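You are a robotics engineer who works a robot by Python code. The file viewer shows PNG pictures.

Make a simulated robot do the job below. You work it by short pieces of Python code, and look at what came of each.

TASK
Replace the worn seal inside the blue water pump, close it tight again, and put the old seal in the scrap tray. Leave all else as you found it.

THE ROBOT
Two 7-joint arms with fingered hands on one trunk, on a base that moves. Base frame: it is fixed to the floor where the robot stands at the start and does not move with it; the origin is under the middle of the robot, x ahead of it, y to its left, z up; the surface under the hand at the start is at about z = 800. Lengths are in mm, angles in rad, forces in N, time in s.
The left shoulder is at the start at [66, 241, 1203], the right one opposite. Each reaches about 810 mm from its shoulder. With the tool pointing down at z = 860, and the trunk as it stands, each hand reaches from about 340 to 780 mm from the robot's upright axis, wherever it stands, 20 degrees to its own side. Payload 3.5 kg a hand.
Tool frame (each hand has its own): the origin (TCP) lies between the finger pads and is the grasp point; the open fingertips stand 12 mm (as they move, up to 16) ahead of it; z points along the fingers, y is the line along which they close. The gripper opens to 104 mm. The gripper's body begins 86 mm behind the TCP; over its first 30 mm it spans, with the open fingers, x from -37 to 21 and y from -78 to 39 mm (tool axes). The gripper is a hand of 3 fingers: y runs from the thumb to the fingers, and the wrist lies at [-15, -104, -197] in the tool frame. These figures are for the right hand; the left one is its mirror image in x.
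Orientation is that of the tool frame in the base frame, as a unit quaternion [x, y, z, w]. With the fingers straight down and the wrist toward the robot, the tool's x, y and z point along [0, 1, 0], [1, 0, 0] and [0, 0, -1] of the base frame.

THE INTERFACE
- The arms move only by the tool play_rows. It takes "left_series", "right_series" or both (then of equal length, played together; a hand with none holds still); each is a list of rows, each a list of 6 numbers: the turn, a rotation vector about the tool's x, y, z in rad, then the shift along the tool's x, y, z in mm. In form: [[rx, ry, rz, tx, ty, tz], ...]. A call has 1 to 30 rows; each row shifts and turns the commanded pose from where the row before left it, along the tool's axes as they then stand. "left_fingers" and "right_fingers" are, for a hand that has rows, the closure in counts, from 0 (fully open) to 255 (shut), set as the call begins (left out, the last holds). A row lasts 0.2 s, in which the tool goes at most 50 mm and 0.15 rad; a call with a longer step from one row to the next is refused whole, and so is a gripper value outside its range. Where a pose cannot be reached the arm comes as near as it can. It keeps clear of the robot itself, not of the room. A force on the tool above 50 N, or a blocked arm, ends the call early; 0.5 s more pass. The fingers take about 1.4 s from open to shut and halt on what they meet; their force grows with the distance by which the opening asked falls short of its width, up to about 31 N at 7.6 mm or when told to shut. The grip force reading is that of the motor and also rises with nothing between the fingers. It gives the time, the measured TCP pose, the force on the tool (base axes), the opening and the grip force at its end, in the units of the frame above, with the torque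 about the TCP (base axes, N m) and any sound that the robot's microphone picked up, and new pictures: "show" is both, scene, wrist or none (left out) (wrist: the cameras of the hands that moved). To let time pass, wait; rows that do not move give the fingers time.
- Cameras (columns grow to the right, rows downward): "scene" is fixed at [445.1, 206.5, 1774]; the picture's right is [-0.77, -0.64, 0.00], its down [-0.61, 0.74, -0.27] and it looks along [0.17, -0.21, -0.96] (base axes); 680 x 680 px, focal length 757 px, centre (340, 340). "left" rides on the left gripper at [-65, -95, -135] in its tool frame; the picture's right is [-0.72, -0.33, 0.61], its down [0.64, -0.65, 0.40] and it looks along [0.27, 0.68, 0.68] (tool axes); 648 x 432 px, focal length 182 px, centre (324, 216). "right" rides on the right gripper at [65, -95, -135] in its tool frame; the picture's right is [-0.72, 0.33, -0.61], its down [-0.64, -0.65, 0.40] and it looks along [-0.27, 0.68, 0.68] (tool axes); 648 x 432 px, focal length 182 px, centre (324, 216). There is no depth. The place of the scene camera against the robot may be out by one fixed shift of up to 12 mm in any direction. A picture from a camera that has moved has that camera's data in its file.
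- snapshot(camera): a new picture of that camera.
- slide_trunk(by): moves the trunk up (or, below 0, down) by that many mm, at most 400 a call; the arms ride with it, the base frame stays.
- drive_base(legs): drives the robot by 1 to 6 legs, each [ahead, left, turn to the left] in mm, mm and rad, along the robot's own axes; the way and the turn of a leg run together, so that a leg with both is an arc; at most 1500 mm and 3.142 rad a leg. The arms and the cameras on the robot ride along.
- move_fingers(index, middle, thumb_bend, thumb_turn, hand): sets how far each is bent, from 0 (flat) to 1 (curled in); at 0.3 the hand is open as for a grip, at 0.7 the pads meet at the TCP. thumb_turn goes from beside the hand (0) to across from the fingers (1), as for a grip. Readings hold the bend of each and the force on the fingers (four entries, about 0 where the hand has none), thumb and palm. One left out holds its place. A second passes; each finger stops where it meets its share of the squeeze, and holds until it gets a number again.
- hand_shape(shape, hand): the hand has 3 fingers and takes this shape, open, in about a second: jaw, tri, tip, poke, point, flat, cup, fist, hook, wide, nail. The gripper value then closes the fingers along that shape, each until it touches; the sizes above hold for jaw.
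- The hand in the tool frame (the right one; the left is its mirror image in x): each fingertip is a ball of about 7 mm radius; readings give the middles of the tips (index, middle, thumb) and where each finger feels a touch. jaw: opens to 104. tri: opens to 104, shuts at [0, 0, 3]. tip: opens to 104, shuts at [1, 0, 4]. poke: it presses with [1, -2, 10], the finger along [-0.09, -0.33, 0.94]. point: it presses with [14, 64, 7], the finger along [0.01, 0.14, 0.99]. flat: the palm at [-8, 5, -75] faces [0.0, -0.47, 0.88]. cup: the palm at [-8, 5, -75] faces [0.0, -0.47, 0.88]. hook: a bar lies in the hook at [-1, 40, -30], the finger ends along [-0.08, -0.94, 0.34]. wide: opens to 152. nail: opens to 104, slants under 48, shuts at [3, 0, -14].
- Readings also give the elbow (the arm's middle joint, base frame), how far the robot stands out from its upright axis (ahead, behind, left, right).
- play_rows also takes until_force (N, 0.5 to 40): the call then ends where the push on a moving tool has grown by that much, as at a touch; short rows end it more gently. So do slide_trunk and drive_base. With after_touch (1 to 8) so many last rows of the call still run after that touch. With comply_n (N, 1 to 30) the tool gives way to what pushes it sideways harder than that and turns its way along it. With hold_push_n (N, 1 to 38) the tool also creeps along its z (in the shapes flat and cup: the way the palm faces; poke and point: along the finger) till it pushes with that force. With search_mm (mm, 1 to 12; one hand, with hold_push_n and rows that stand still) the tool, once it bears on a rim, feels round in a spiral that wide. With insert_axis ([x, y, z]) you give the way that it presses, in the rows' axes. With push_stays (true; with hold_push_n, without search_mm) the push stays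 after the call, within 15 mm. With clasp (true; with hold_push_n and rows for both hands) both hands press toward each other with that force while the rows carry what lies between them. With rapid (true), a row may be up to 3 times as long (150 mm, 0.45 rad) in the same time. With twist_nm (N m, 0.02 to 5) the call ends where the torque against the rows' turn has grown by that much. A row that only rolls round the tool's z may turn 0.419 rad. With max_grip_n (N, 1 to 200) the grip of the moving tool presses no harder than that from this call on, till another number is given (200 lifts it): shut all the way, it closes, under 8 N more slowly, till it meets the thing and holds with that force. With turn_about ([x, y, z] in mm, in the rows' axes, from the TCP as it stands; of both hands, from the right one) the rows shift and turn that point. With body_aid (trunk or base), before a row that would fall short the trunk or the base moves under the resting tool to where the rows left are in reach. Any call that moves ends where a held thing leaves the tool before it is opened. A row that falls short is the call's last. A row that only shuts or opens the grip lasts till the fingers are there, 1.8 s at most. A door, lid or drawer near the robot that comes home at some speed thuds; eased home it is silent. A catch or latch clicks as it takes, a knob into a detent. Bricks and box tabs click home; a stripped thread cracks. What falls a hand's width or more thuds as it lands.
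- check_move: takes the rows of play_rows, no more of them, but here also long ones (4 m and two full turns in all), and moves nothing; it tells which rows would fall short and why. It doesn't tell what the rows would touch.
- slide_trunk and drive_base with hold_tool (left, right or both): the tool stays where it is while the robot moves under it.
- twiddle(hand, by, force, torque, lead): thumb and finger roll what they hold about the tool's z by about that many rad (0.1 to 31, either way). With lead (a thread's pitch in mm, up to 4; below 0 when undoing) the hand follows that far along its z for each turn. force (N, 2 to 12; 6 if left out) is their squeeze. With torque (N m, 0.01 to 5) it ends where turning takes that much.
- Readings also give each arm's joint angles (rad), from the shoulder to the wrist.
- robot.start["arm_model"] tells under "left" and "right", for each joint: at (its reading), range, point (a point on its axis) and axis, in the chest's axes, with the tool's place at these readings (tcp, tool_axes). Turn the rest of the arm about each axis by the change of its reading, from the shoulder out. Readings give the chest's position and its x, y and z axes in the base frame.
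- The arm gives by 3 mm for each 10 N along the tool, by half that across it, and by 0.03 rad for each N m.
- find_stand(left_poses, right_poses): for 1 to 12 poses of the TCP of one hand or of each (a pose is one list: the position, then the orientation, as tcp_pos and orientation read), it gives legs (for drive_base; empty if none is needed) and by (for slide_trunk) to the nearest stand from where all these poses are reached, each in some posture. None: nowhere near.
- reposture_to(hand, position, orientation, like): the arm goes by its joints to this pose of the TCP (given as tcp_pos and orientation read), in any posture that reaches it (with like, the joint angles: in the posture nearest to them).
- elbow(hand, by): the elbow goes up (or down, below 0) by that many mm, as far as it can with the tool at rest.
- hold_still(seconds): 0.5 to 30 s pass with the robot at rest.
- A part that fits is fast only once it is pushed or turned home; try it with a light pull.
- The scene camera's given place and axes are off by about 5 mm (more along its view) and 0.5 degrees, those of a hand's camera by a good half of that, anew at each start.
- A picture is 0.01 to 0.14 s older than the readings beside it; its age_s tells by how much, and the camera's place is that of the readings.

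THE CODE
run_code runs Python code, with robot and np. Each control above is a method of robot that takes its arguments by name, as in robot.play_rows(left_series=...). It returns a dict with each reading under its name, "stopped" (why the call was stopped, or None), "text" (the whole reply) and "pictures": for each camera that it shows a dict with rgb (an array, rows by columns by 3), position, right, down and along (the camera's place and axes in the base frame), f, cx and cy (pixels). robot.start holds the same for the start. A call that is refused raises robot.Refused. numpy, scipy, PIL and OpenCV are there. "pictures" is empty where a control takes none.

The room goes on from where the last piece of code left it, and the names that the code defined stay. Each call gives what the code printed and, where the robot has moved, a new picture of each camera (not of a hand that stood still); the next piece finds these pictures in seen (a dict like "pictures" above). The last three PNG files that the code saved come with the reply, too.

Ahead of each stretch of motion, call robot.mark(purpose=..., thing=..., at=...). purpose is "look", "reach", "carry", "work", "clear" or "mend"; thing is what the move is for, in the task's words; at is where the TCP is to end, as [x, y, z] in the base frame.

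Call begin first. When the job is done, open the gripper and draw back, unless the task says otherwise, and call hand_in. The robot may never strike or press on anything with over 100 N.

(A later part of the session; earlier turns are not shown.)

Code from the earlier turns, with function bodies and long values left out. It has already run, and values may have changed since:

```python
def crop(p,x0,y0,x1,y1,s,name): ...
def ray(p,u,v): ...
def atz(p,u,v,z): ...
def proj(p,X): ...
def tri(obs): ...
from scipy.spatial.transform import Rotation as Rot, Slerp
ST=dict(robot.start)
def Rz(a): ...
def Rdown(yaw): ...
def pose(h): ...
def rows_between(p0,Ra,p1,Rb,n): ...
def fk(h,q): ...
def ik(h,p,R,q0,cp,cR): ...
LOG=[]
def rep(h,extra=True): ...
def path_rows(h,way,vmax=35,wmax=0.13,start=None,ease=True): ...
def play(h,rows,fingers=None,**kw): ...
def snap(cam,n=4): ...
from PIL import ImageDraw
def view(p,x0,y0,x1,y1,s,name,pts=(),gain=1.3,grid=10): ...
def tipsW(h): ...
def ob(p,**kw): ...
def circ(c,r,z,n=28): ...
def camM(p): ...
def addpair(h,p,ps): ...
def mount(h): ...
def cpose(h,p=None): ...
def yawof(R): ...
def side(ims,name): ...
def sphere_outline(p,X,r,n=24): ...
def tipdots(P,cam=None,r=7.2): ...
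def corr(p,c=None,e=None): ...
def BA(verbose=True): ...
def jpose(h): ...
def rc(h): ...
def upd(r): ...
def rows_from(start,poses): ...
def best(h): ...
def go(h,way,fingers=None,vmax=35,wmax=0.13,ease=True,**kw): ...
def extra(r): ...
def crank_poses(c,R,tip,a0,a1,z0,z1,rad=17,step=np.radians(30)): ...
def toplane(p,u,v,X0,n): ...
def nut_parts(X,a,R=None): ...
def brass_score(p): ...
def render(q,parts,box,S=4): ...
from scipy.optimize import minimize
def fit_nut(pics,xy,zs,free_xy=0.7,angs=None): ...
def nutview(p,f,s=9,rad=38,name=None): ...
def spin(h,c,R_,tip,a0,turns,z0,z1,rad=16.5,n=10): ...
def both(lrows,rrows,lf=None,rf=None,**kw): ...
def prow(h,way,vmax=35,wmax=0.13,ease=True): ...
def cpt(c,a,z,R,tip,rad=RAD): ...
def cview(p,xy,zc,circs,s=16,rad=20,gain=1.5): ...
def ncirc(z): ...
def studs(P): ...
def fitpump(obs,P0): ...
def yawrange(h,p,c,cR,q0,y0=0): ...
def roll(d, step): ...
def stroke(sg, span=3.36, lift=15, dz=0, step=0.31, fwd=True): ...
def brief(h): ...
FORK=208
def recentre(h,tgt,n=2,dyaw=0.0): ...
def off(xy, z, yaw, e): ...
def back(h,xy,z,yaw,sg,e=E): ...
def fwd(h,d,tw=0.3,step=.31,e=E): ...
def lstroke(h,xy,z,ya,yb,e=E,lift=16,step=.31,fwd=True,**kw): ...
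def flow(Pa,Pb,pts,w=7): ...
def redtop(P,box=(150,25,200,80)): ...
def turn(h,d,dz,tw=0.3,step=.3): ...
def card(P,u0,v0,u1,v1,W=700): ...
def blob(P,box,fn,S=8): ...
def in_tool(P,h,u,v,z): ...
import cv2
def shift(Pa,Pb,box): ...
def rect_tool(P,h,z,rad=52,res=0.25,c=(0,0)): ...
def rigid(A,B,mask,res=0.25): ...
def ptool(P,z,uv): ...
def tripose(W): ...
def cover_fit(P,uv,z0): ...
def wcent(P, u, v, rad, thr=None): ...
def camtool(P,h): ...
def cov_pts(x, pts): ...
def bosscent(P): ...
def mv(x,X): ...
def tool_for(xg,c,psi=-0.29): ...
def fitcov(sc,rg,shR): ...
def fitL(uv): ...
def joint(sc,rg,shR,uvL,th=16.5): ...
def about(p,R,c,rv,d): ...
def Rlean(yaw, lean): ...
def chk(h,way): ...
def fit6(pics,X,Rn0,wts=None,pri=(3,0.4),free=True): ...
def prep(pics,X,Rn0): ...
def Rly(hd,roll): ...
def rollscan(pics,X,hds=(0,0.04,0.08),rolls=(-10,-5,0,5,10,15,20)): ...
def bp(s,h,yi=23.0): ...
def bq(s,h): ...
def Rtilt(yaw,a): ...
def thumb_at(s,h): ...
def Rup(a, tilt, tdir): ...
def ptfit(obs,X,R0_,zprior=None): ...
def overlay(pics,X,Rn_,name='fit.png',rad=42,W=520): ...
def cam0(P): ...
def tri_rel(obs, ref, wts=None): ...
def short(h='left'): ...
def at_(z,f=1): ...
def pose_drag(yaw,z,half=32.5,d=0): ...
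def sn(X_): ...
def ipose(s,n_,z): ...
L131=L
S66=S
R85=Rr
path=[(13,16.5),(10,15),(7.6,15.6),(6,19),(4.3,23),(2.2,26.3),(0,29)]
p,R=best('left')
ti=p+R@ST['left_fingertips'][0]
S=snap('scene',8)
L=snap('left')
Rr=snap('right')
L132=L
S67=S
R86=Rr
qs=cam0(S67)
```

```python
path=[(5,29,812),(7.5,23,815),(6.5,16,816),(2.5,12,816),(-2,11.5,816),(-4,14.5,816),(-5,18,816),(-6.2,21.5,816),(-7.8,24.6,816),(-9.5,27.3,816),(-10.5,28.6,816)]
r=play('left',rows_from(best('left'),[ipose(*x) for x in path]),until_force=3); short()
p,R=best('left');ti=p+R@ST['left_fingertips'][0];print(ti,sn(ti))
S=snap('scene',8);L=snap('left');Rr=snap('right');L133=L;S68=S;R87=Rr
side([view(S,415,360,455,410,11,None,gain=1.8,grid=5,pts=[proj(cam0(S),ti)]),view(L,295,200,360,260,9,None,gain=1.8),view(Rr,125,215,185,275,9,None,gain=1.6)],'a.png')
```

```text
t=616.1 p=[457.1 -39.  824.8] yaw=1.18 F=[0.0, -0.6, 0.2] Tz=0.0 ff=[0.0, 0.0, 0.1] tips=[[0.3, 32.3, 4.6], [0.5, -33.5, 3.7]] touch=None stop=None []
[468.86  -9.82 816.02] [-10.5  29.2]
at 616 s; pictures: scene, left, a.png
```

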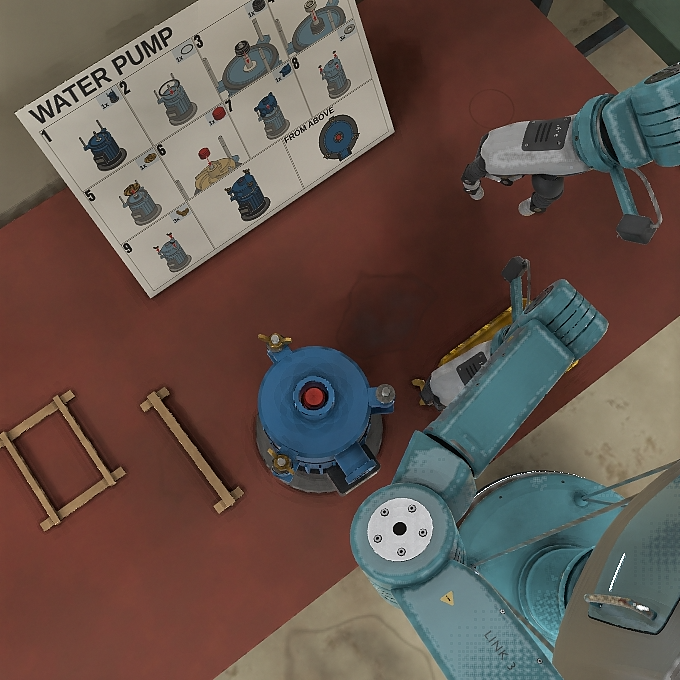

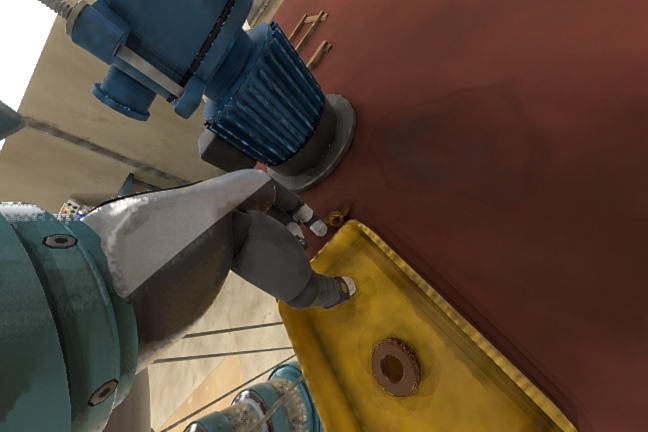

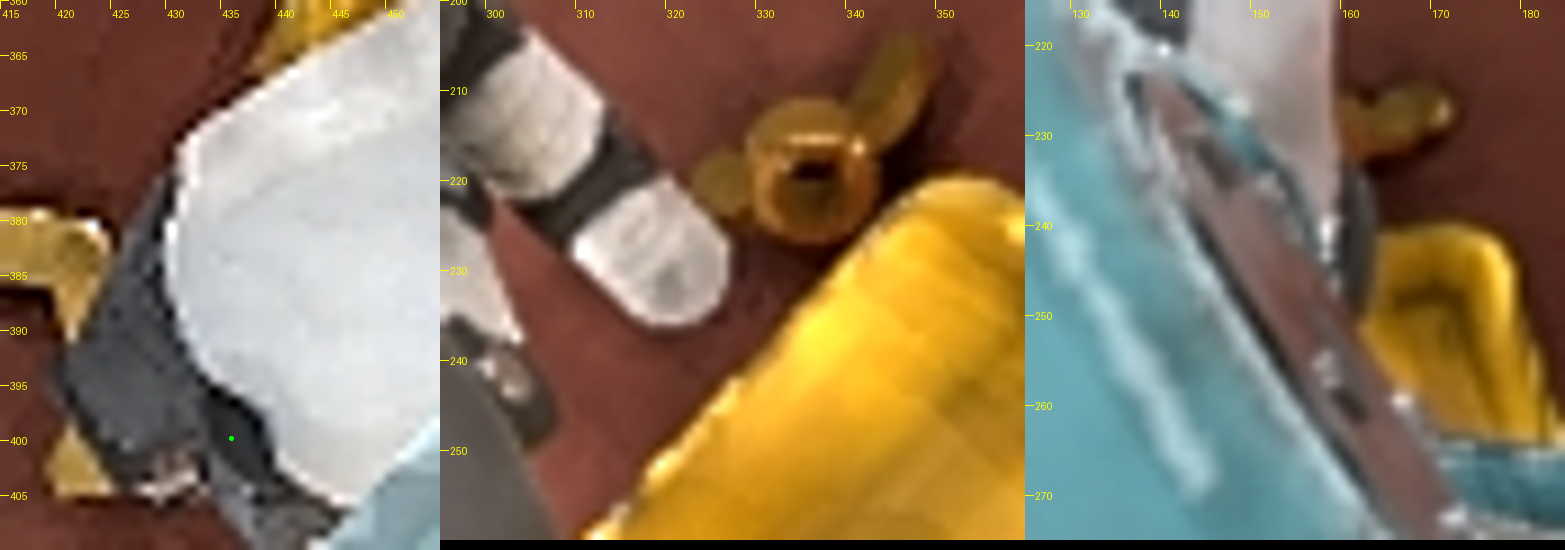

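```python
for i,l in enumerate(LOG):
    if 385<l.get('time_s',0)<461:
        h='left';R_=Rot.from_quat(l[h+'_orientation']).as_matrix()
        print(i,l['time_s'],l[h+'_tcp_pos'],'yaw',round(yawof(R_),2),'z',R_[:,2].round(2),'gap',l[h+'_finger_gap'],[l[h+'_finger forces'][k] for k in(0,4)],l[h+'_shape'],str(l.get('stopped'))[:40])
Xb=atz(cam0(L133),336.3,220.7,809.3);print(Xb,sn(Xb))
w1=atz(cam0(L133),325,220,809.3);w2=atz(cam0(L133),346.5,206.5,809.3);print(w1,w2,atz(cam0(R87),170,227,809.3),atz(cam0(S68),413,382,809.3))
view(S68,400,365,445,415,14,'a.png',gain=1.6,grid=5)
```

```text
145 387.8 [561.4, 109.2, 1055.7] yaw -0.34 z [ 0.04  0.07 -1.  ] gap 29.2 [13.6, 24.6] jaw None
146 389.5 [559.1, 110.5, 1047.3] yaw -0.35 z [ 0.05  0.07 -1.  ] gap 29.2 [14.4, 25.7] jaw stopped in row 6 (left hand): the force 
147 391.8 [559.0, 109.7, 1037.6] yaw -0.37 z [ 0.04  0.11 -0.99] gap 29.3 [15.0, 24.2] jaw None
148 393.1 [558.3, 109.7, 1024.1] yaw -0.37 z [ 0.04  0.12 -0.99] gap 29.8 [19.1, 25.4] jaw None
149 395.6 [558.7, 107.0, 1016.9] yaw -0.39 z [ 0.04  0.14 -0.99] gap 29.7 [17.5, 25.3] jaw stopped in row 9 (left hand): the force 
150 396.3 [558.4, 107.2, 1017.1] yaw -0.39 z [ 0.04  0.15 -0.99] gap 29.7 [18.0, 24.8] jaw None
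151 396.9 [558.5, 107.1, 1016.7] yaw -0.39 z [ 0.04  0.14 -0.99] gap 29.7 [16.8, 26.4] jaw None
152 400.1 [557.4, 109.2, 1016.7] yaw -0.39 z [ 0.04  0.14 -0.99] gap 56.0 [0.1, 0.0] jaw None
153 402.9 [479.4, 292.8, 833.8] yaw -0.22 z [ 0.01 -0.01 -1.  ] gap 55.9 [0.0, 0.0] jaw None
154 403.8 [480.1, 294.0, 834.0] yaw -0.22 z [ 0.01 -0.01 -1.  ] gap 99.3 [0.1, 0.1] tip None
155 405.3 [476.2, 292.5, 819.2] yaw -0.22 z [-0.  0. -1.] gap 32.6 [0.0, 0.1] tip None
156 406.9 [476.2, 292.6, 812.6] yaw -0.22 z [-0. -0. -1.] gap 30.7 [1.8, 0.0] tip stopped in row 4 (left hand): the force 
157 407.5 [476.1, 292.8, 813.1] yaw -0.22 z [-0.  0. -1.] gap 24.2 [6.4, 7.4] tip None
158 408.7 [476.9, 293.6, 812.2] yaw -0.22 z [-0.  0. -1.] gap 12.7 [0.0, 0.0] tip None
159 409.8 [476.6, 293.6, 830.2] yaw -0.22 z [-0.  0. -1.] gap 2.8 [6.4, 5.6] tip None
160 412.6 [576.7, 380.3, 820.4] yaw -1.47 z [-0.    0.01 -1.  ] gap 1.0 [6.2, 5.8] tip None
161 414.3 [578.4, 379.7, 812.4] yaw -1.47 z [-0.    0.01 -1.  ] gap 2.1 [7.1, 5.8] tip stopped in row 6 (left hand): the force 
162 415.8 [578.4, 379.6, 812.6] yaw -1.47 z [-0.    0.01 -1.  ] gap 21.0 [0.8, 0.1] tip None
163 416.4 [578.3, 379.9, 812.2] yaw -1.47 z [-0.    0.01 -1.  ] gap 32.2 [0.1, 0.0] tip None
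164 420.1 [576.5, 412.5, 838.5] yaw 0.1 z [ 0.07 -0.78 -0.62] gap 50.4 [0.1, 0.0] tip None
165 421.2 [563.7, 392.2, 829.1] yaw 0.04 z [ 0.03 -0.78 -0.62] gap 43.7 [0.0, 0.0] tip None
166 422.3 [561.9, 388.5, 821.2] yaw 0.04 z [ 0.03 -0.79 -0.62] gap 44.2 [0.1, 0.0] tip None
167 424.2 [577.1, 392.8, 817.9] yaw 0.04 z [ 0.03 -0.78 -0.63] gap 44.2 [0.0, 0.0] tip None
168 426.1 [551.2, 397.7, 817.8] yaw 0.04 z [ 0.04 -0.78 -0.62] gap 31.5 [0.0, 0.0] tip None
169 429.1 [554.6, 382.9, 844.0] yaw 0.03 z [ 0.02 -0.79 -0.62] gap 31.6 [0.0, 0.1] tip None
170 432.5 [581.7, 369.0, 826.1] yaw -1.42 z [ 0.  0. -1.] gap 31.6 [0.0, 0.1] tip None
171 433.8 [581.2, 369.9, 812.4] yaw -1.4 z [-0.  0. -1.] gap 28.7 [0.2, 0.0] tip None
172 435.1 [581.5, 369.5, 812.9] yaw -1.4 z [-0.  0. -1.] gap 5.0 [2.6, 0.9] tip None
173 436.9 [583.0, 365.3, 819.7] yaw -1.4 z [-0.09  0.52 -0.85] gap 2.6 [4.1, 3.7] tip None
174 438.0 [582.9, 365.3, 819.5] yaw -1.4 z [-0.09  0.52 -0.85] gap 5.7 [0.6, 0.2] fingers None
175 439.0 [582.9, 365.3, 819.6] yaw -1.4 z [-0.09  0.52 -0.85] gap 6.0 [0.5, 0.0] fingers None
176 441.1 [584.6, 358.4, 825.3] yaw -1.4 z [-0.05  0.28 -0.96] gap 10.8 [0.1, 0.0] fingers None
177 442.4 [584.7, 360.8, 819.9] yaw -1.4 z [ 0.   -0.01 -1.  ] gap 26.6 [0.1, 0.0] tip None
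178 443.3 [585.6, 361.0, 813.3] yaw -1.4 z [ 0.   -0.01 -1.  ] gap 26.6 [0.1, 0.0] tip None
179 444.0 [583.9, 361.8, 811.8] yaw -1.4 z [ 0.   -0.01 -1.  ] gap 24.1 [0.1, 0.1] tip None
180 445.5 [583.9, 361.9, 811.8] yaw -1.4 z [ 0.   -0.01 -1.  ] gap 5.5 [2.8, 2.6] tip None
181 447.8 [603.5, 300.2, 818.5] yaw -1.8 z [-0.    0.01 -1.  ] gap 5.3 [3.0, 2.7] tip None
182 448.8 [604.5, 302.0, 812.5] yaw -1.8 z [ 0. -0. -1.] gap 4.3 [3.7, 3.3] tip None
183 450.4 [604.5, 302.0, 812.6] yaw -1.8 z [ 0. -0. -1.] gap 19.7 [0.0, 0.1] tip None
184 454.0 [593.4, 260.4, 840.3] yaw -1.8 z [-0.02 -0.08 -1.  ] gap 19.7 [0.0, 0.0] tip None
185 456.1 [608.6, 281.3, 819.0] yaw -1.39 z [-0.  0. -1.] gap 24.6 [0.0, 0.0] tip None
186 457.8 [609.6, 285.6, 818.3] yaw -1.38 z [-0.14 -0.27 -0.95] gap 18.6 [0.1, 0.0] tip None
187 458.3 [608.5, 284.2, 815.8] yaw -1.39 z [-0.14 -0.27 -0.95] gap 18.7 [0.0, 0.1] tip None
188 460.2 [608.3, 284.4, 815.6] yaw -1.38 z [-0.14 -0.27 -0.95] gap 0.2 [5.6, 5.8] tip None
[485.71 -15.58 809.3 ] [-28.2  27.7]
[479.85  -1.76 809.3 ] [503.97 -17.48 809.3 ] [503.02 -16.09 809.3 ] [506.8  -10.86 809.3 ]
at 616 s; pictures: a.png
```

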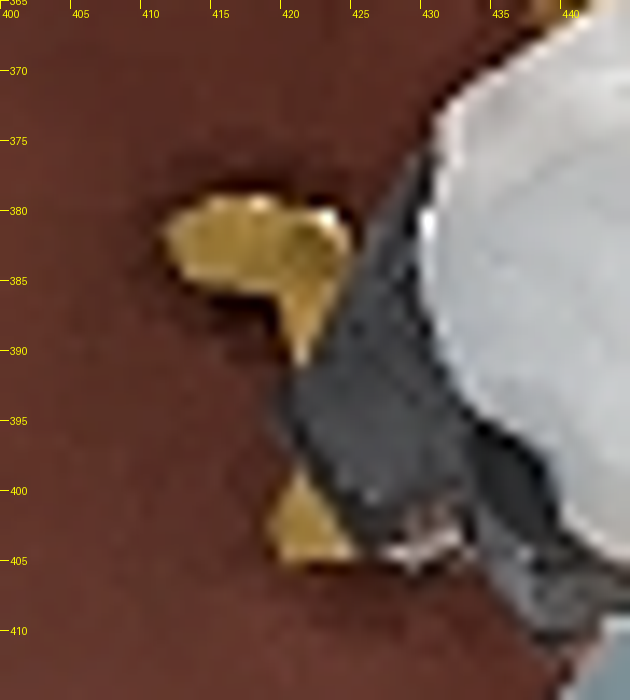

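```python
def Rside(head,roll_):
    a=np.array([np.cos(head),np.sin(head),0]);w=np.array([np.sin(head),-np.cos(head),0]);u=np.cross(a,w)
    R_=np.c_[w,u,a]; return R_@Rot.from_rotvec([0,0,roll_]).as_matrix()
def fit_side(pics,X,head,boxes,roll0=0):
    D=[(cam0(P),b,brass_score(P)[b[1]:b[3],b[0]:b[2]]) for P,b in zip(pics,boxes)]
    nP=len(D)
    def parts_(x,i):
        q=D[i][0];o=x[4+2*i:6+2*i]
        return nut_parts(np.array([X[0]+x[0],X[1]+x[1],809.2])+o[0]*q['right']+o[1]*q['down'],0,Rside(head+x[2]/15,roll0+x[3]/15))
    def sc(x): return -sum((render(D[i][0],parts_(x,i),D[i][1])*D[i][2]).sum() for i in range(nP))+1.5*(x[4:]**2).sum()
    x=np.zeros(4+2*nP)
    for it in range(4):
        s=minimize(sc,x,method='Nelder-Mead',options=dict(initial_simplex=np.vstack([x,x+np.eye(len(x))*(2.0 if it<2 else 0.8)]),xatol=.03,fatol=.1,maxfev=2000));x=s.x
    ims=[]
    for i,(q,b,_) in enumerate(D):
        S_=int(480/(b[2]-b[0]));im=view(q,*b,S_,None,gain=1.6);d=ImageDraw.Draw(im)
        for P in parts_(x,i):
            h=cv2.convexHull(((proj(q,P)-b[:2])*S_).astype(np.float32))[:,0];d.line([tuple(v) for v in np.r_[h,h[:1]]],fill='cyan')
        ims.append(im)
    side(ims,'fit.png')
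    return np.array([X[0]+x[0],X[1]+x[1],809.2]),head+x[2]/15,roll0+x[3]/15,x[4:].round(1),-s.fun
def masked(P,polys):
    Q=dict(P);im=P['rgb'].copy()
    for pl in polys: cv2.fillPoly(im,[np.array(pl,np.int32)],(128,128,128))
    Q['rgb']=im;return Q
Lm=masked(L133,[[(334,233),(345,222),(352,219),(370,219),(370,250),(320,250)]])
Sm=masked(S68,[[(435,360),(460,360),(460,380),(435,375)]])
Rm=masked(R87,[[(150,238),(190,238),(190,250),(150,250)]])
res=fit_side([Lm,Sm,Rm],Xb,np.radians(57),[(316,196,358,234),(405,372,440,412),(150,215,180,240)])
print(res,np.degrees(res[1]),np.degrees(res[2]))
X3,h3,r3=res[:3]
Rn3=Rside(h3,r3);print([ (X3+Rn3@[s*17.5,0,15.5]).round(1) for s in(1,-1)])
```

```text
(array([484.64, -16.95, 809.2 ]), np.float64(0.9810289206996298), np.float64(0.1480336276906547), array([ 1. ,  0.7,  0.7,  0.2, -0.6,  0.6]), np.float64(196.74932593129202)) 56.20881673636311 8.48170209268547
[array([507.6, -13.7, 806.6]), array([478.9,   5.6, 811.8])]
at 616 s; pictures: fit.png
```

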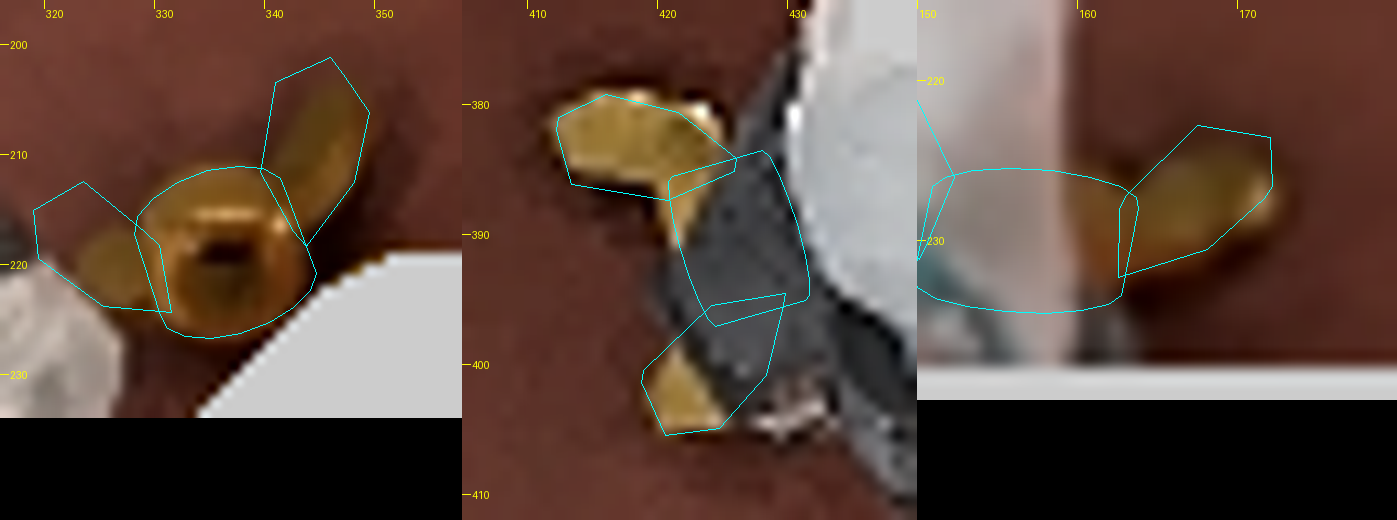

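```python
def fit_free(pics,X,R0_,boxes,ground=True):
    D=[(cam0(P),b,brass_score(P)[b[1]:b[3],b[0]:b[2]]) for P,b in zip(pics,boxes)]
    nP=len(D)
    def pose_(x):
        Rn_=Rot.from_rotvec(x[3:6]/15).as_matrix()@R0_;X_=X+x[:3]
        if ground: X_[2]+=801.5-min(P[:,2].min() for P in nut_parts(X_,0,Rn_))
        return X_,Rn_
    def parts_(x,i):
        q=D[i][0];o=x[6+2*i:8+2*i];X_,Rn_=pose_(x)
        return nut_parts(X_+o[0]*q['right']+o[1]*q['down'],0,Rn_)
    def sc(x): return -sum((render(D[i][0],parts_(x,i),D[i][1])*D[i][2]).sum() for i in range(nP))+1.5*(x[6:]**2).sum()
    x=np.zeros(6+2*nP)
    for it in range(4):
        s=minimize(sc,x,method='Nelder-Mead',options=dict(initial_simplex=np.vstack([x,x+np.eye(len(x))*(2.0 if it<2 else 0.8)]),xatol=.03,fatol=.1,maxfev=2000));x=s.x
    ims=[]
    for i,(q,b,_) in enumerate(D):
        S_=int(480/(b[2]-b[0]));im=view(q,*b,S_,None,gain=1.6);d=ImageDraw.Draw(im)
        for P in parts_(x,i):
            h=cv2.convexHull(((proj(q,P)-b[:2])*S_).astype(np.float32))[:,0];d.line([tuple(v) for v in np.r_[h,h[:1]]],fill='cyan')
        ims.append(im)
    side(ims,'fit.png')
    return (*pose_(x),x[6:].round(1),-s.fun)
R0_=Rside(np.radians(56),0); R0_=Rot.from_rotvec(-R0_[:,0]*0.5).as_matrix()@R0_; print(R0_[:,2])
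X3,Rn3,o_,s_=fit_free([Lm,Sm,Rm],np.array([485.,-16,813]),R0_,[(316,196,358,234),(405,372,440,412),(150,215,180,240)])
print(X3,Rn3.round(2),o_,s_,np.degrees(np.arcsin(Rn3[2,2])),np.degrees(np.arctan2(Rn3[1,2],Rn3[0,2])))
print([ (X3+Rn3@[s*17.5,0,15.5]).round(1) for s in(1,-1)])
```

```text
[ 0.49  0.73 -0.48]
[484.48 -16.34 813.46] [[ 0.83 -0.3   0.47]
 [-0.56 -0.47  0.68]
 [ 0.01 -0.83 -0.55]] [ 1.1  0.4 -0.  -0.2 -0.4 -0.1] 264.26264800839436 -33.691886596498335 55.28443303271133
[array([506.3, -15.6, 805.1]), array([477.4,   4.1, 804.6])]
at 616 s; pictures: fit.png
```

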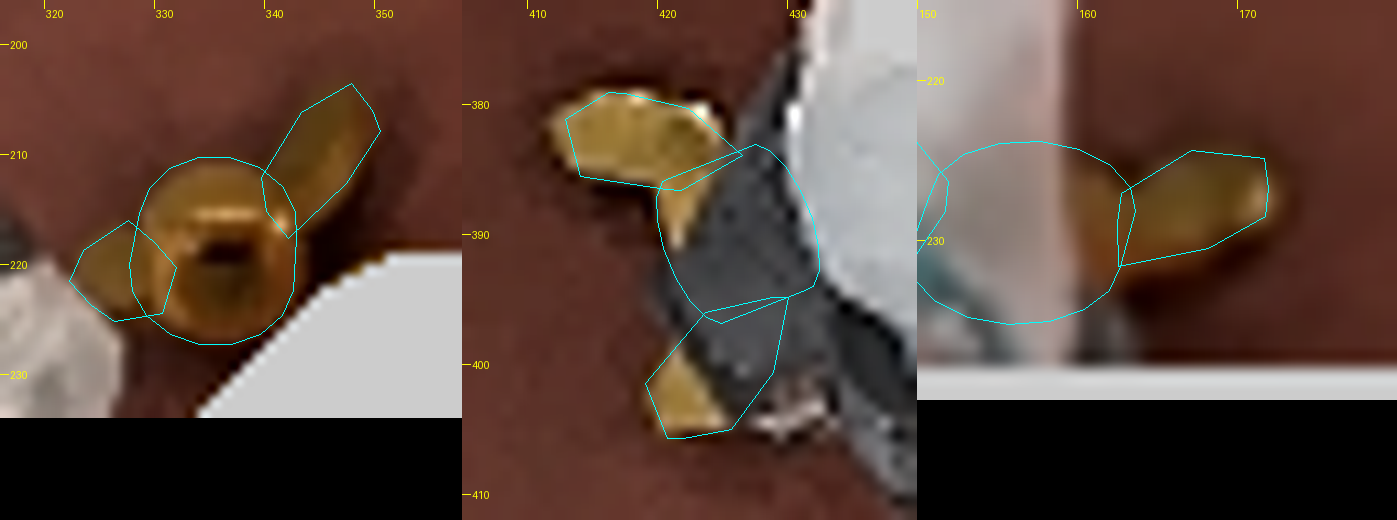

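```python
hd=np.arctan2(Rn3[1,2],Rn3[0,2]); vdir=np.array([np.cos(hd),np.sin(hd),0])
Rf=Rtilt(hd,0.34)
MID=np.array([-.1,-.6,3.4])
def fpose(v,h): return (np.array([X3[0],X3[1],801.5])+v*vdir+[0,0,h]-Rf@MID,Rf)
p,R=best('left')
way=[(p+[-1,1,20],Rtilt(1.12,.2)),fpose(0,44),fpose(6,33)]
print(chk('left',way+[fpose(6,13)]))
robot.mark(purpose='mend',thing='fallen wing nut',at=[float(v) for v in fpose(6,12.5)[0]])
r=go('left',way,FORK,vmax=10,wmax=.06,until_force=4); short(); print(ST['left_elbow'])
S=snap('scene',8);L=snap('left');Rr=snap('right');L134=L;S69=S;R88=Rr
overlay([L],X3,Rn3,W=600,rad=50)
```

```text
every row is in reach
t=619.3 p=[488.8 -10.8 838.3] yaw=0.97 F=[-0.4, 0.3, 0.7] Tz=0.0 ff=[0.0, 0.0, 0.0] tips=[[0.0, 17.1, 3.9], [-0.7, -17.5, 2.4]] touch=None stop=None []
[416.0, 244.8, 1084.6]
at 619 s; pictures: scene, left, fit.png
```

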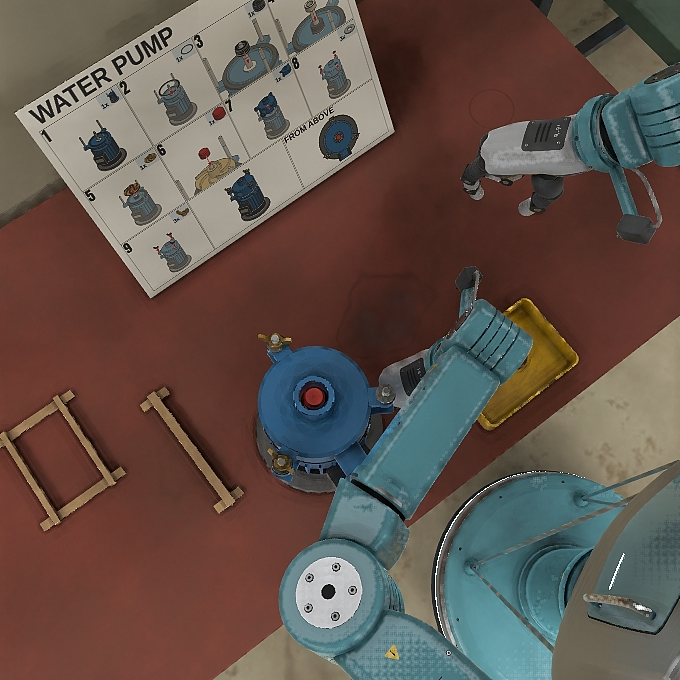

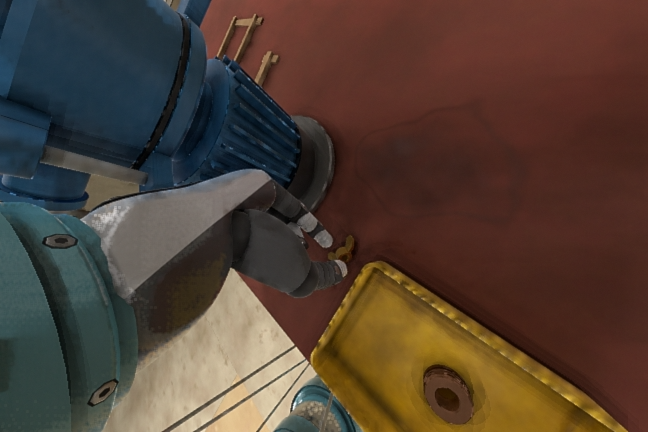

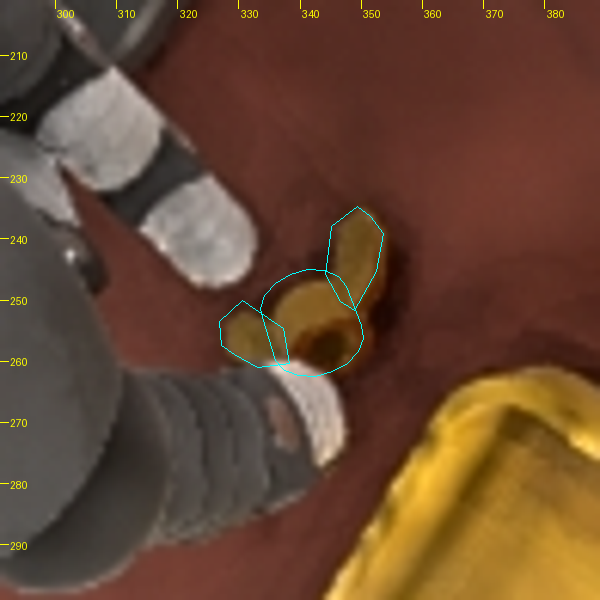

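```python
pf,_=fpose(6,13.0)
pf=pf+Rf@[-0.5,0,0]
r=go('left',[(pf,Rf)],vmax=7,wmax=.06,until_force=3); short()
L=snap('left');L135=L
if not r['stopped']:
    p,R=best('left')
    r=play('left',rows_from((p,R),[(p,R),(p+[0,0,-.6],R),(p+[0,0,-1.2],R),(p+[0,0,-1.2],R)]),255,max_grip_n=5); short(); print(ST['left_finger_gap'])
L=snap('left');L136=L
side([view(L135,305,220,365,280,9,None,gain=1.8),view(L,305,220,365,280,9,None,gain=1.8)],'a.png')
```

```text
t=620.6 p=[489.9 -10.3 817.9] yaw=0.97 F=[-0.3, -0.1, 1.7] Tz=0.03 ff=[1.7, 0.0, 0.0] tips=[[-0.6, 15.7, 4.1], [-0.7, -17.5, 2.4]] touch=[[-3.0, 17.6, 11.4], None, None] stop=None []
t=622.4 p=[489.7 -10.1 815.5] yaw=0.97 F=[-0.4, -0.7, -0.3] Tz=0.02 ff=[4.1, 0.1, 4.3] tips=[[-0.6, 8.2, 3.6], [-0.4, -9.4, 3.1]] touch=[[-1.6, 3.6, 1.7], None, [-0.6, -4.3, 0.4]] stop=None []
5.8
at 622 s; pictures: scene, left, a.png
```

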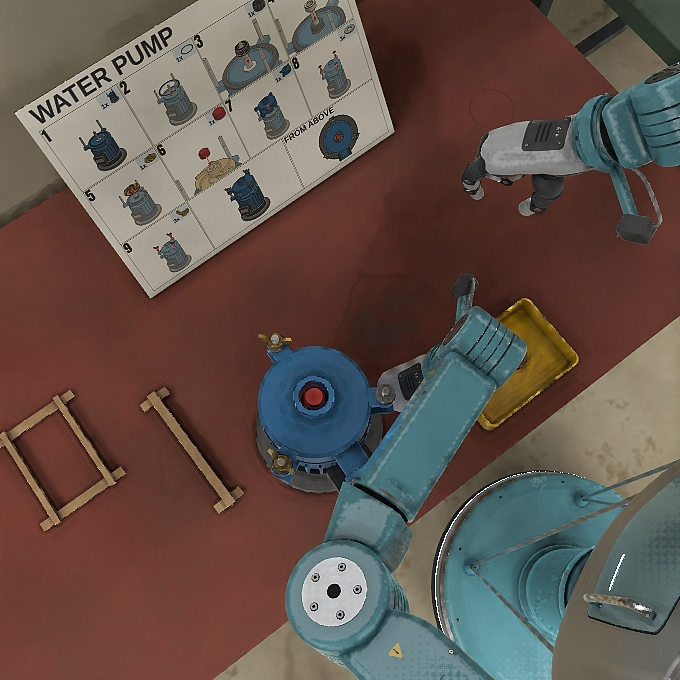

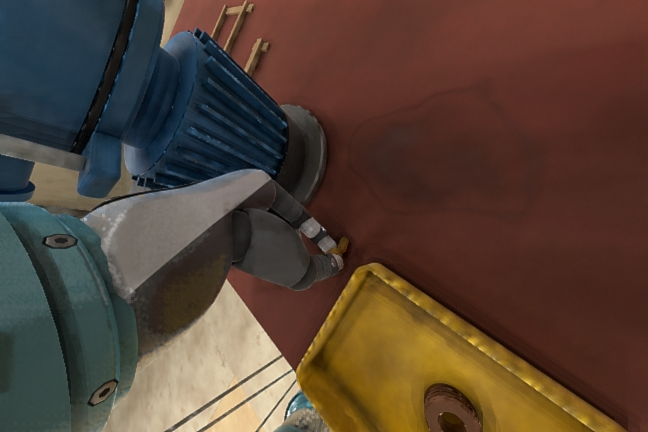

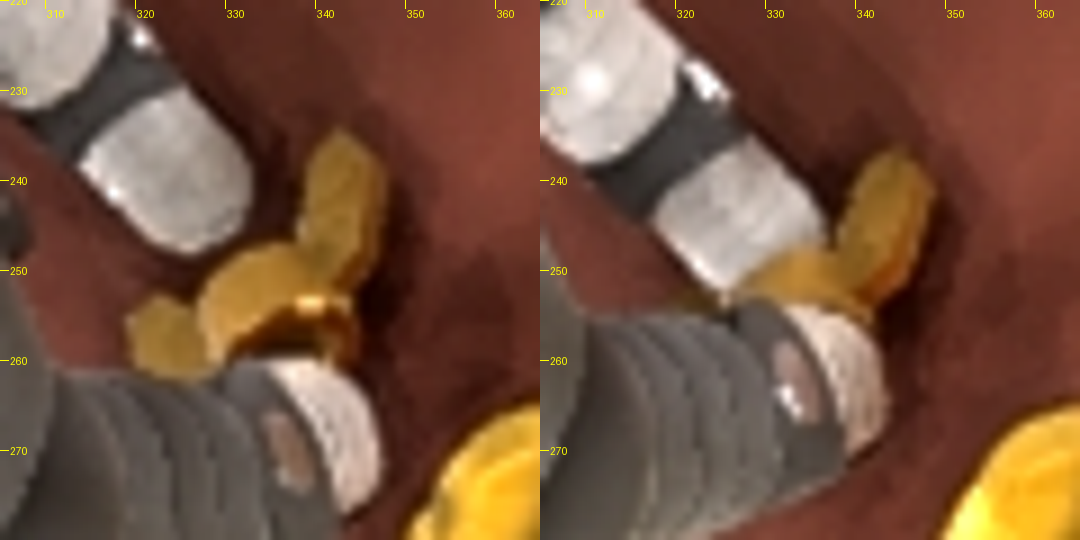

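```python
p,R=best('left')
PL=np.array([572.,-22.,821.]); RL=Rtilt(0.3,-0.12)
way=[(p+[-2,-1,14],Rtilt(.95,.26)),(np.array([525,-14,836.]),Rtilt(.65,.08)),(PL+[-6,0,6],RL),(PL,RL)]
print(chk('left',way))
robot.mark(purpose='carry',thing='fallen wing nut',at=[float(v) for v in PL])
r=go('left',way,vmax=16,wmax=.09,until_force=6); short(); print(ST['left_elbow'])
S=snap('scene',8);L=snap('left',8);Rr=snap('right',8);L137=L;S70=S;R89=Rr
p,R=best('left')
c=proj(cam0(Rr),p).astype(int);cs=proj(cam0(S),p).astype(int)
side([view(L,305,220,365,280,8,None,gain=1.8),view(Rr,c[0]-25,c[1]-25,c[0]+25,c[1]+25,9.6,None,gain=1.8),view(S,cs[0]-30,cs[1]-30,cs[0]+30,cs[1]+30,8,None,gain=1.6)],'a.png')
```

```text
every row is in reach
t=626.8 p=[570.7 -22.9 822.2] yaw=0.30 F=[0.1, -0.3, 0.0] Tz=0.02 ff=[4.1, 0.0, 4.4] tips=[[-0.6, 8.2, 3.6], [-0.2, -11.4, 2.5]] touch=[[-0.9, 4.2, 2.3], None, [-0.5, -5.8, 1.1]] stop=None []
[422.1, 211.5, 1112.0]
at 627 s; pictures: scene, left, a.png
```

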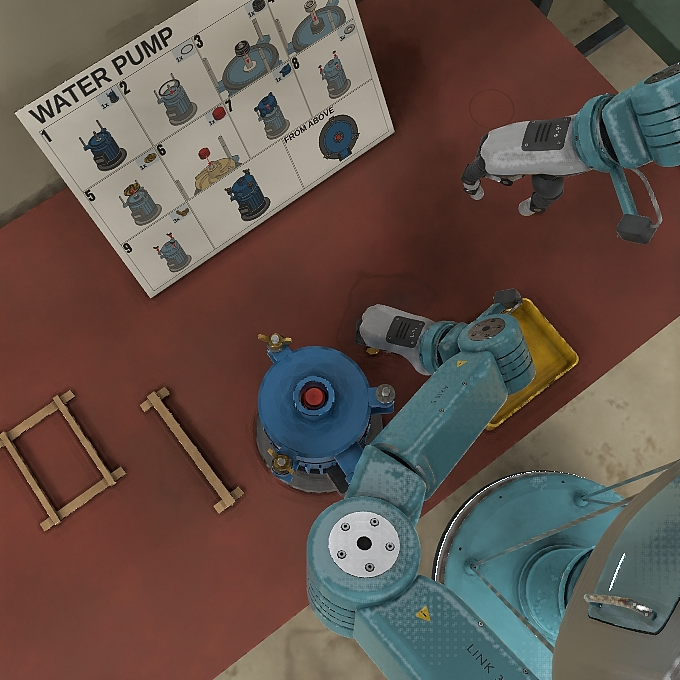

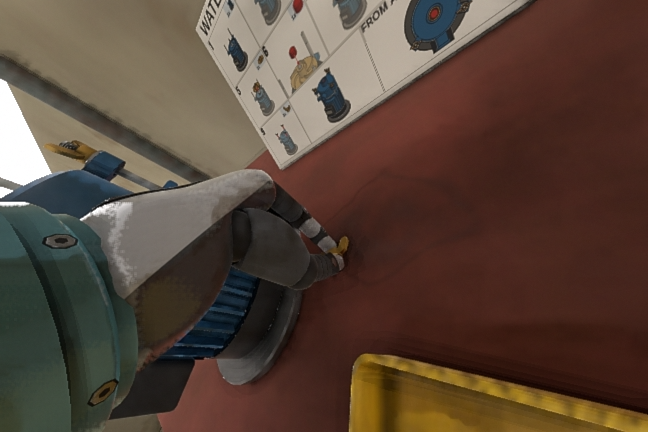

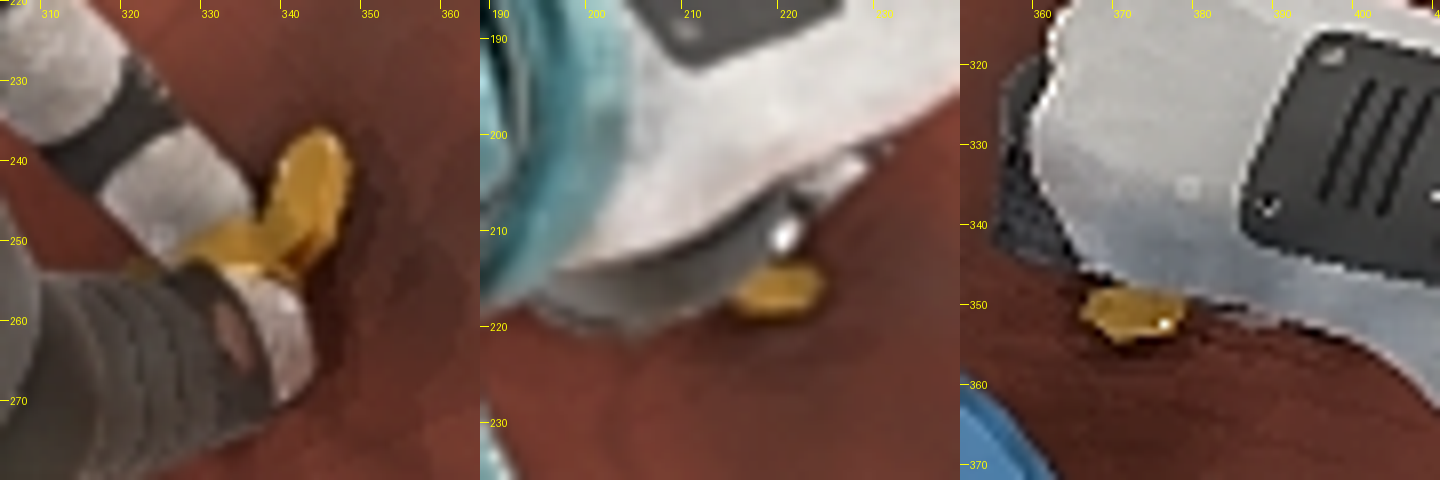

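```python
p,R=best('left')
r=play('left',rows_from((p,R),[(p+[0,0,-z],R) for z in(3,6,8,9.5,10.5,11.5)]),until_force=2.0); short()
L=snap('left');L138=L
r=play('left',[[0]*6]*3,FORK,max_grip_n=200); short()
S=snap('scene',8);L=snap('left',8);Rr=snap('right',8);L139=L;S71=S;R90=Rr
p,R=best('left')
c=proj(cam0(Rr),p).astype(int);cs=proj(cam0(S),p).astype(int)
side([view(L,305,220,365,280,8,None,gain=1.8),view(Rr,c[0]-25,c[1]-25,c[0]+25,c[1]+25,9.6,None,gain=1.8),view(S,cs[0]-30,cs[1]-30,cs[0]+30,cs[1]+30,8,None,gain=1.6)],'a.png')
yh=np.array([np.cos(.3),np.sin(.3),0])
out=[]
for pit in(0,0.55):
    R0_=Rside(0.3,0); R0_=Rot.from_rotvec(-R0_[:,0]*pit).as_matrix()@R0_
    o=fit_free([L139,S71,R90],p-5.5*yh,R0_,[(312,228,358,272),(cs[0]-22,cs[1]-22,cs[0]+22,cs[1]+22),(c[0]-18,c[1]-18,c[0]+18,c[1]+18)])
    print(o[0],o[1].round(2),o[2],o[3],'pitch',np.degrees(np.arcsin(o[1][2,2])),'head',np.arctan2(o[1][1,2],o[1][0,2])); out.append(o)
o=max(out,key=lambda o:o[3]); X3,Rn3=o[0],o[1]
overlay([L139,S71,R90],X3,Rn3,W=480,rad=30)
```

```text
t=628.2 p=[570.5 -22.4 814.4] yaw=0.30 F=[-0.4, 0.2, 0.2] Tz=0.01 ff=[4.1, 0.1, 4.9] tips=[[-0.6, 8.2, 3.6], [0.0, -9.9, 3.1]] touch=[[-1.7, 2.4, 2.4], None, [0.1, -5.8, 2.3]] stop=stopped in row 5 (left hand): the force on the tool changed by as much as was asked; the commanded pose now lies on the row's line, as far along as the tool got []
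t=630.1 p=[570.5 -22.5 815.4] yaw=0.30 F=[-0.4, 0.8, 2.4] Tz=-0.03 ff=[0.1, 0.0, 3.2] tips=[[-0.4, 15.8, 3.8], [0.0, -19.2, 3.5]] touch=[None, None, [-2.7, -21.9, 12.4]] stop=None []
[565.71 -24.66 812.69] [[ 0.25 -0.41  0.88]
 [-0.96 -0.19  0.19]
 [ 0.09 -0.89 -0.44]] [ 1.3  1.  -1.6 -0.4 -0.3 -0.1] 281.82447662478995 pitch -26.287583104294225 head 0.21297763625684582
[567.25 -25.08 813.24] [[ 0.32 -0.52  0.79]
 [-0.95 -0.18  0.27]
 [ 0.   -0.84 -0.55]] [ 2.   0.6 -1.7 -0.8 -0.4  0.2] 292.17663435098297 pitch -33.370115537415494 head 0.3232089497363753
at 630 s; pictures: scene, left, a.png, fit.png
```

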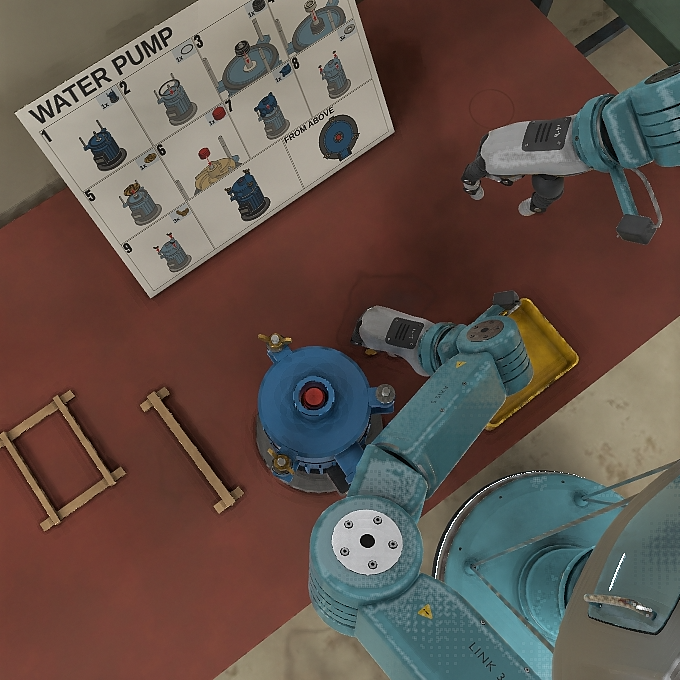

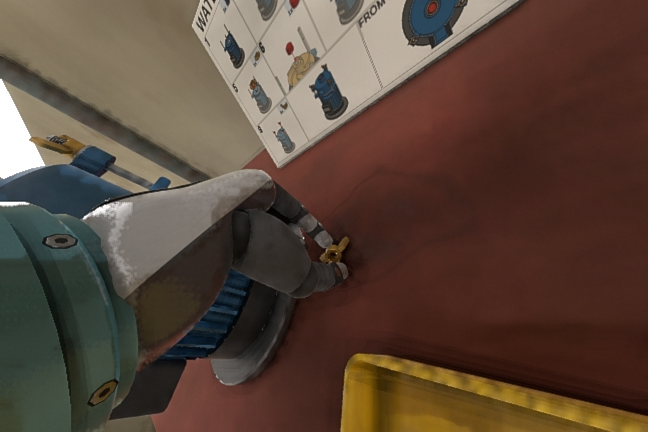

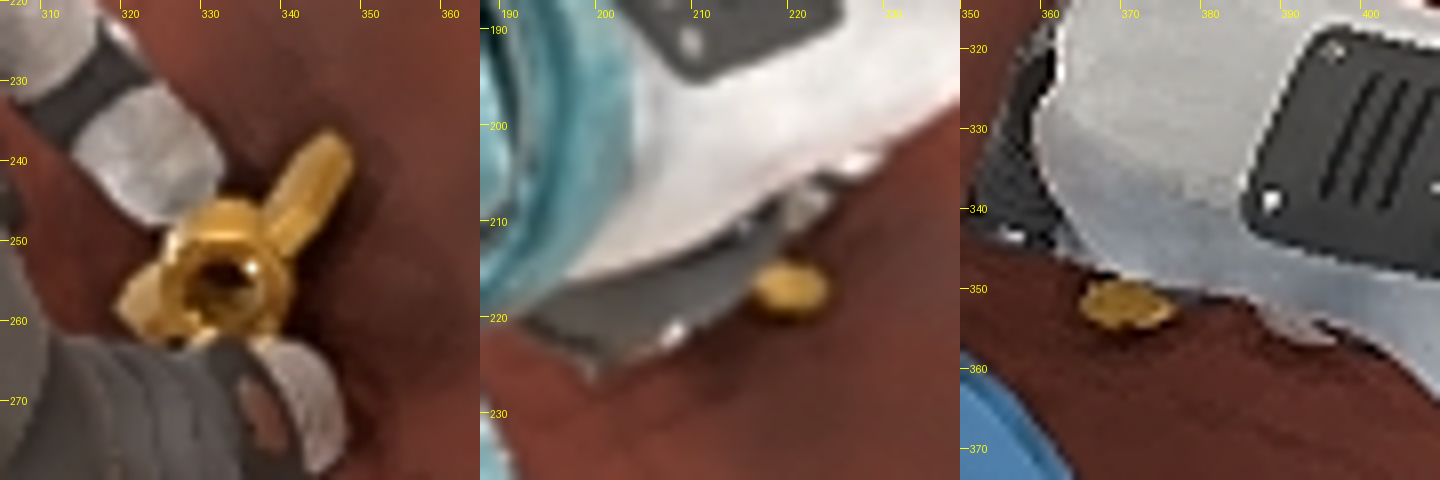

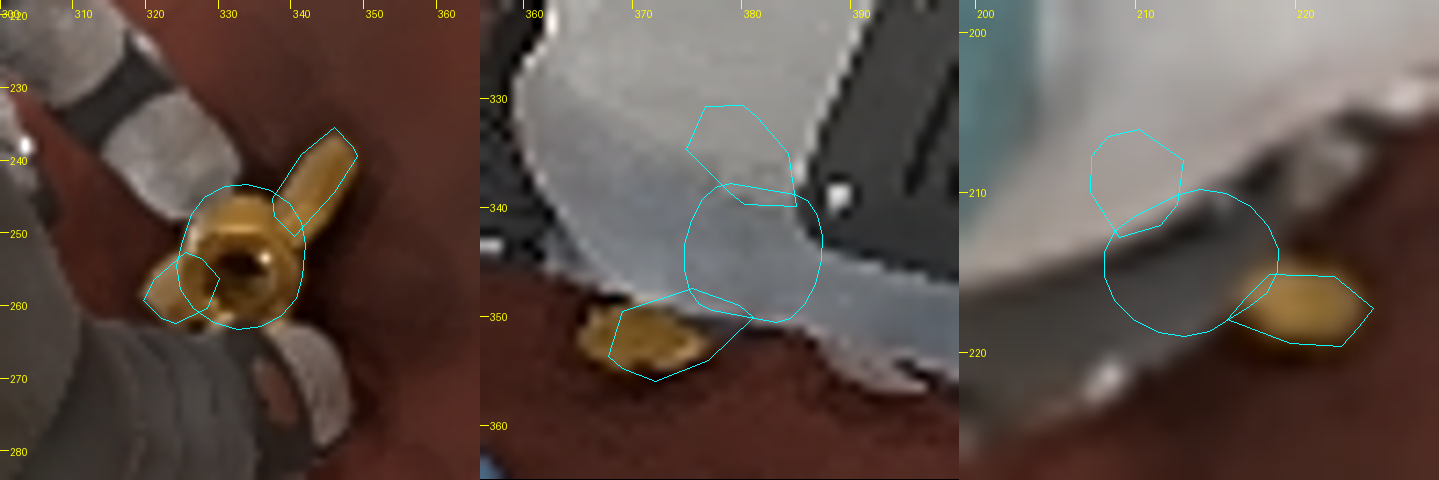

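```python
p,R=best('left')
vdir=np.array([np.cos(.3),np.sin(.3),0]); xdir=np.array([-np.sin(.3),np.cos(.3),0])
X0=np.array([p[0],p[1],801.5])-1.1*xdir-(0.5+3.95-0.4)*vdir; print(X0)
TH=np.array([-0.2,-17.8,3.1]); Rr_=Rtilt(0.3,-0.4)
def tpose(v,h,R_=None):
    R_=Rr_ if R_ is None else R_
    return (X0+v*vdir+[0,0,h]-R_@TH,R_)
way=[tpose(-13.5,21,Rtilt(.3,-.2)),tpose(-8,31,Rtilt(.3,-.32)),tpose(3,31.5),tpose(5.7,28.5)]
print(chk('left',way+[tpose(5.7,24),tpose(-23,15)]))
robot.mark(purpose='mend',thing='fallen wing nut',at=[float(v) for v in tpose(-22,16)[0]])
r=go('left',way,vmax=9,wmax=.07,until_force=5); short(); print(ST['left_elbow'])
L=snap('left',8);L140=L;S=snap('scene');Rr=snap('right')
p,R=best('left');tt=p+R@ST['left_fingertips'][2];print((tt-X0)@vdir,(tt-X0)@xdir,tt[2]-801.5)
c=proj(cam0(Rr),X0+[0,0,12]).astype(int);cs=proj(cam0(S),X0+[0,0,12]).astype(int)
side([view(L,315,235,375,295,8,None,gain=1.8),view(Rr,c[0]-25,c[1]-25,c[0]+25,c[1]+25,9.6,None,gain=1.8),view(S,cs[0]-30,cs[1]-30,cs[0]+30,cs[1]+30,8,None,gain=1.6)],'a.png')
```

```text
[566.91 -24.77 801.5 ]
every row is in reach
t=632.4 p=[587.4 -17.9 838.8] yaw=0.30 F=[0.5, 0.4, -0.2] Tz=0.03 ff=[0.1, 0.0, 0.0] tips=[[-0.4, 15.8, 3.8], [-0.1, -18.3, 2.6]] touch=None stop=None []
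[408.4, 202.4, 1082.7]
5.799926465797771 0.41692095695935194 27.679253718605082
at 632 s; pictures: scene, left, a.png
```

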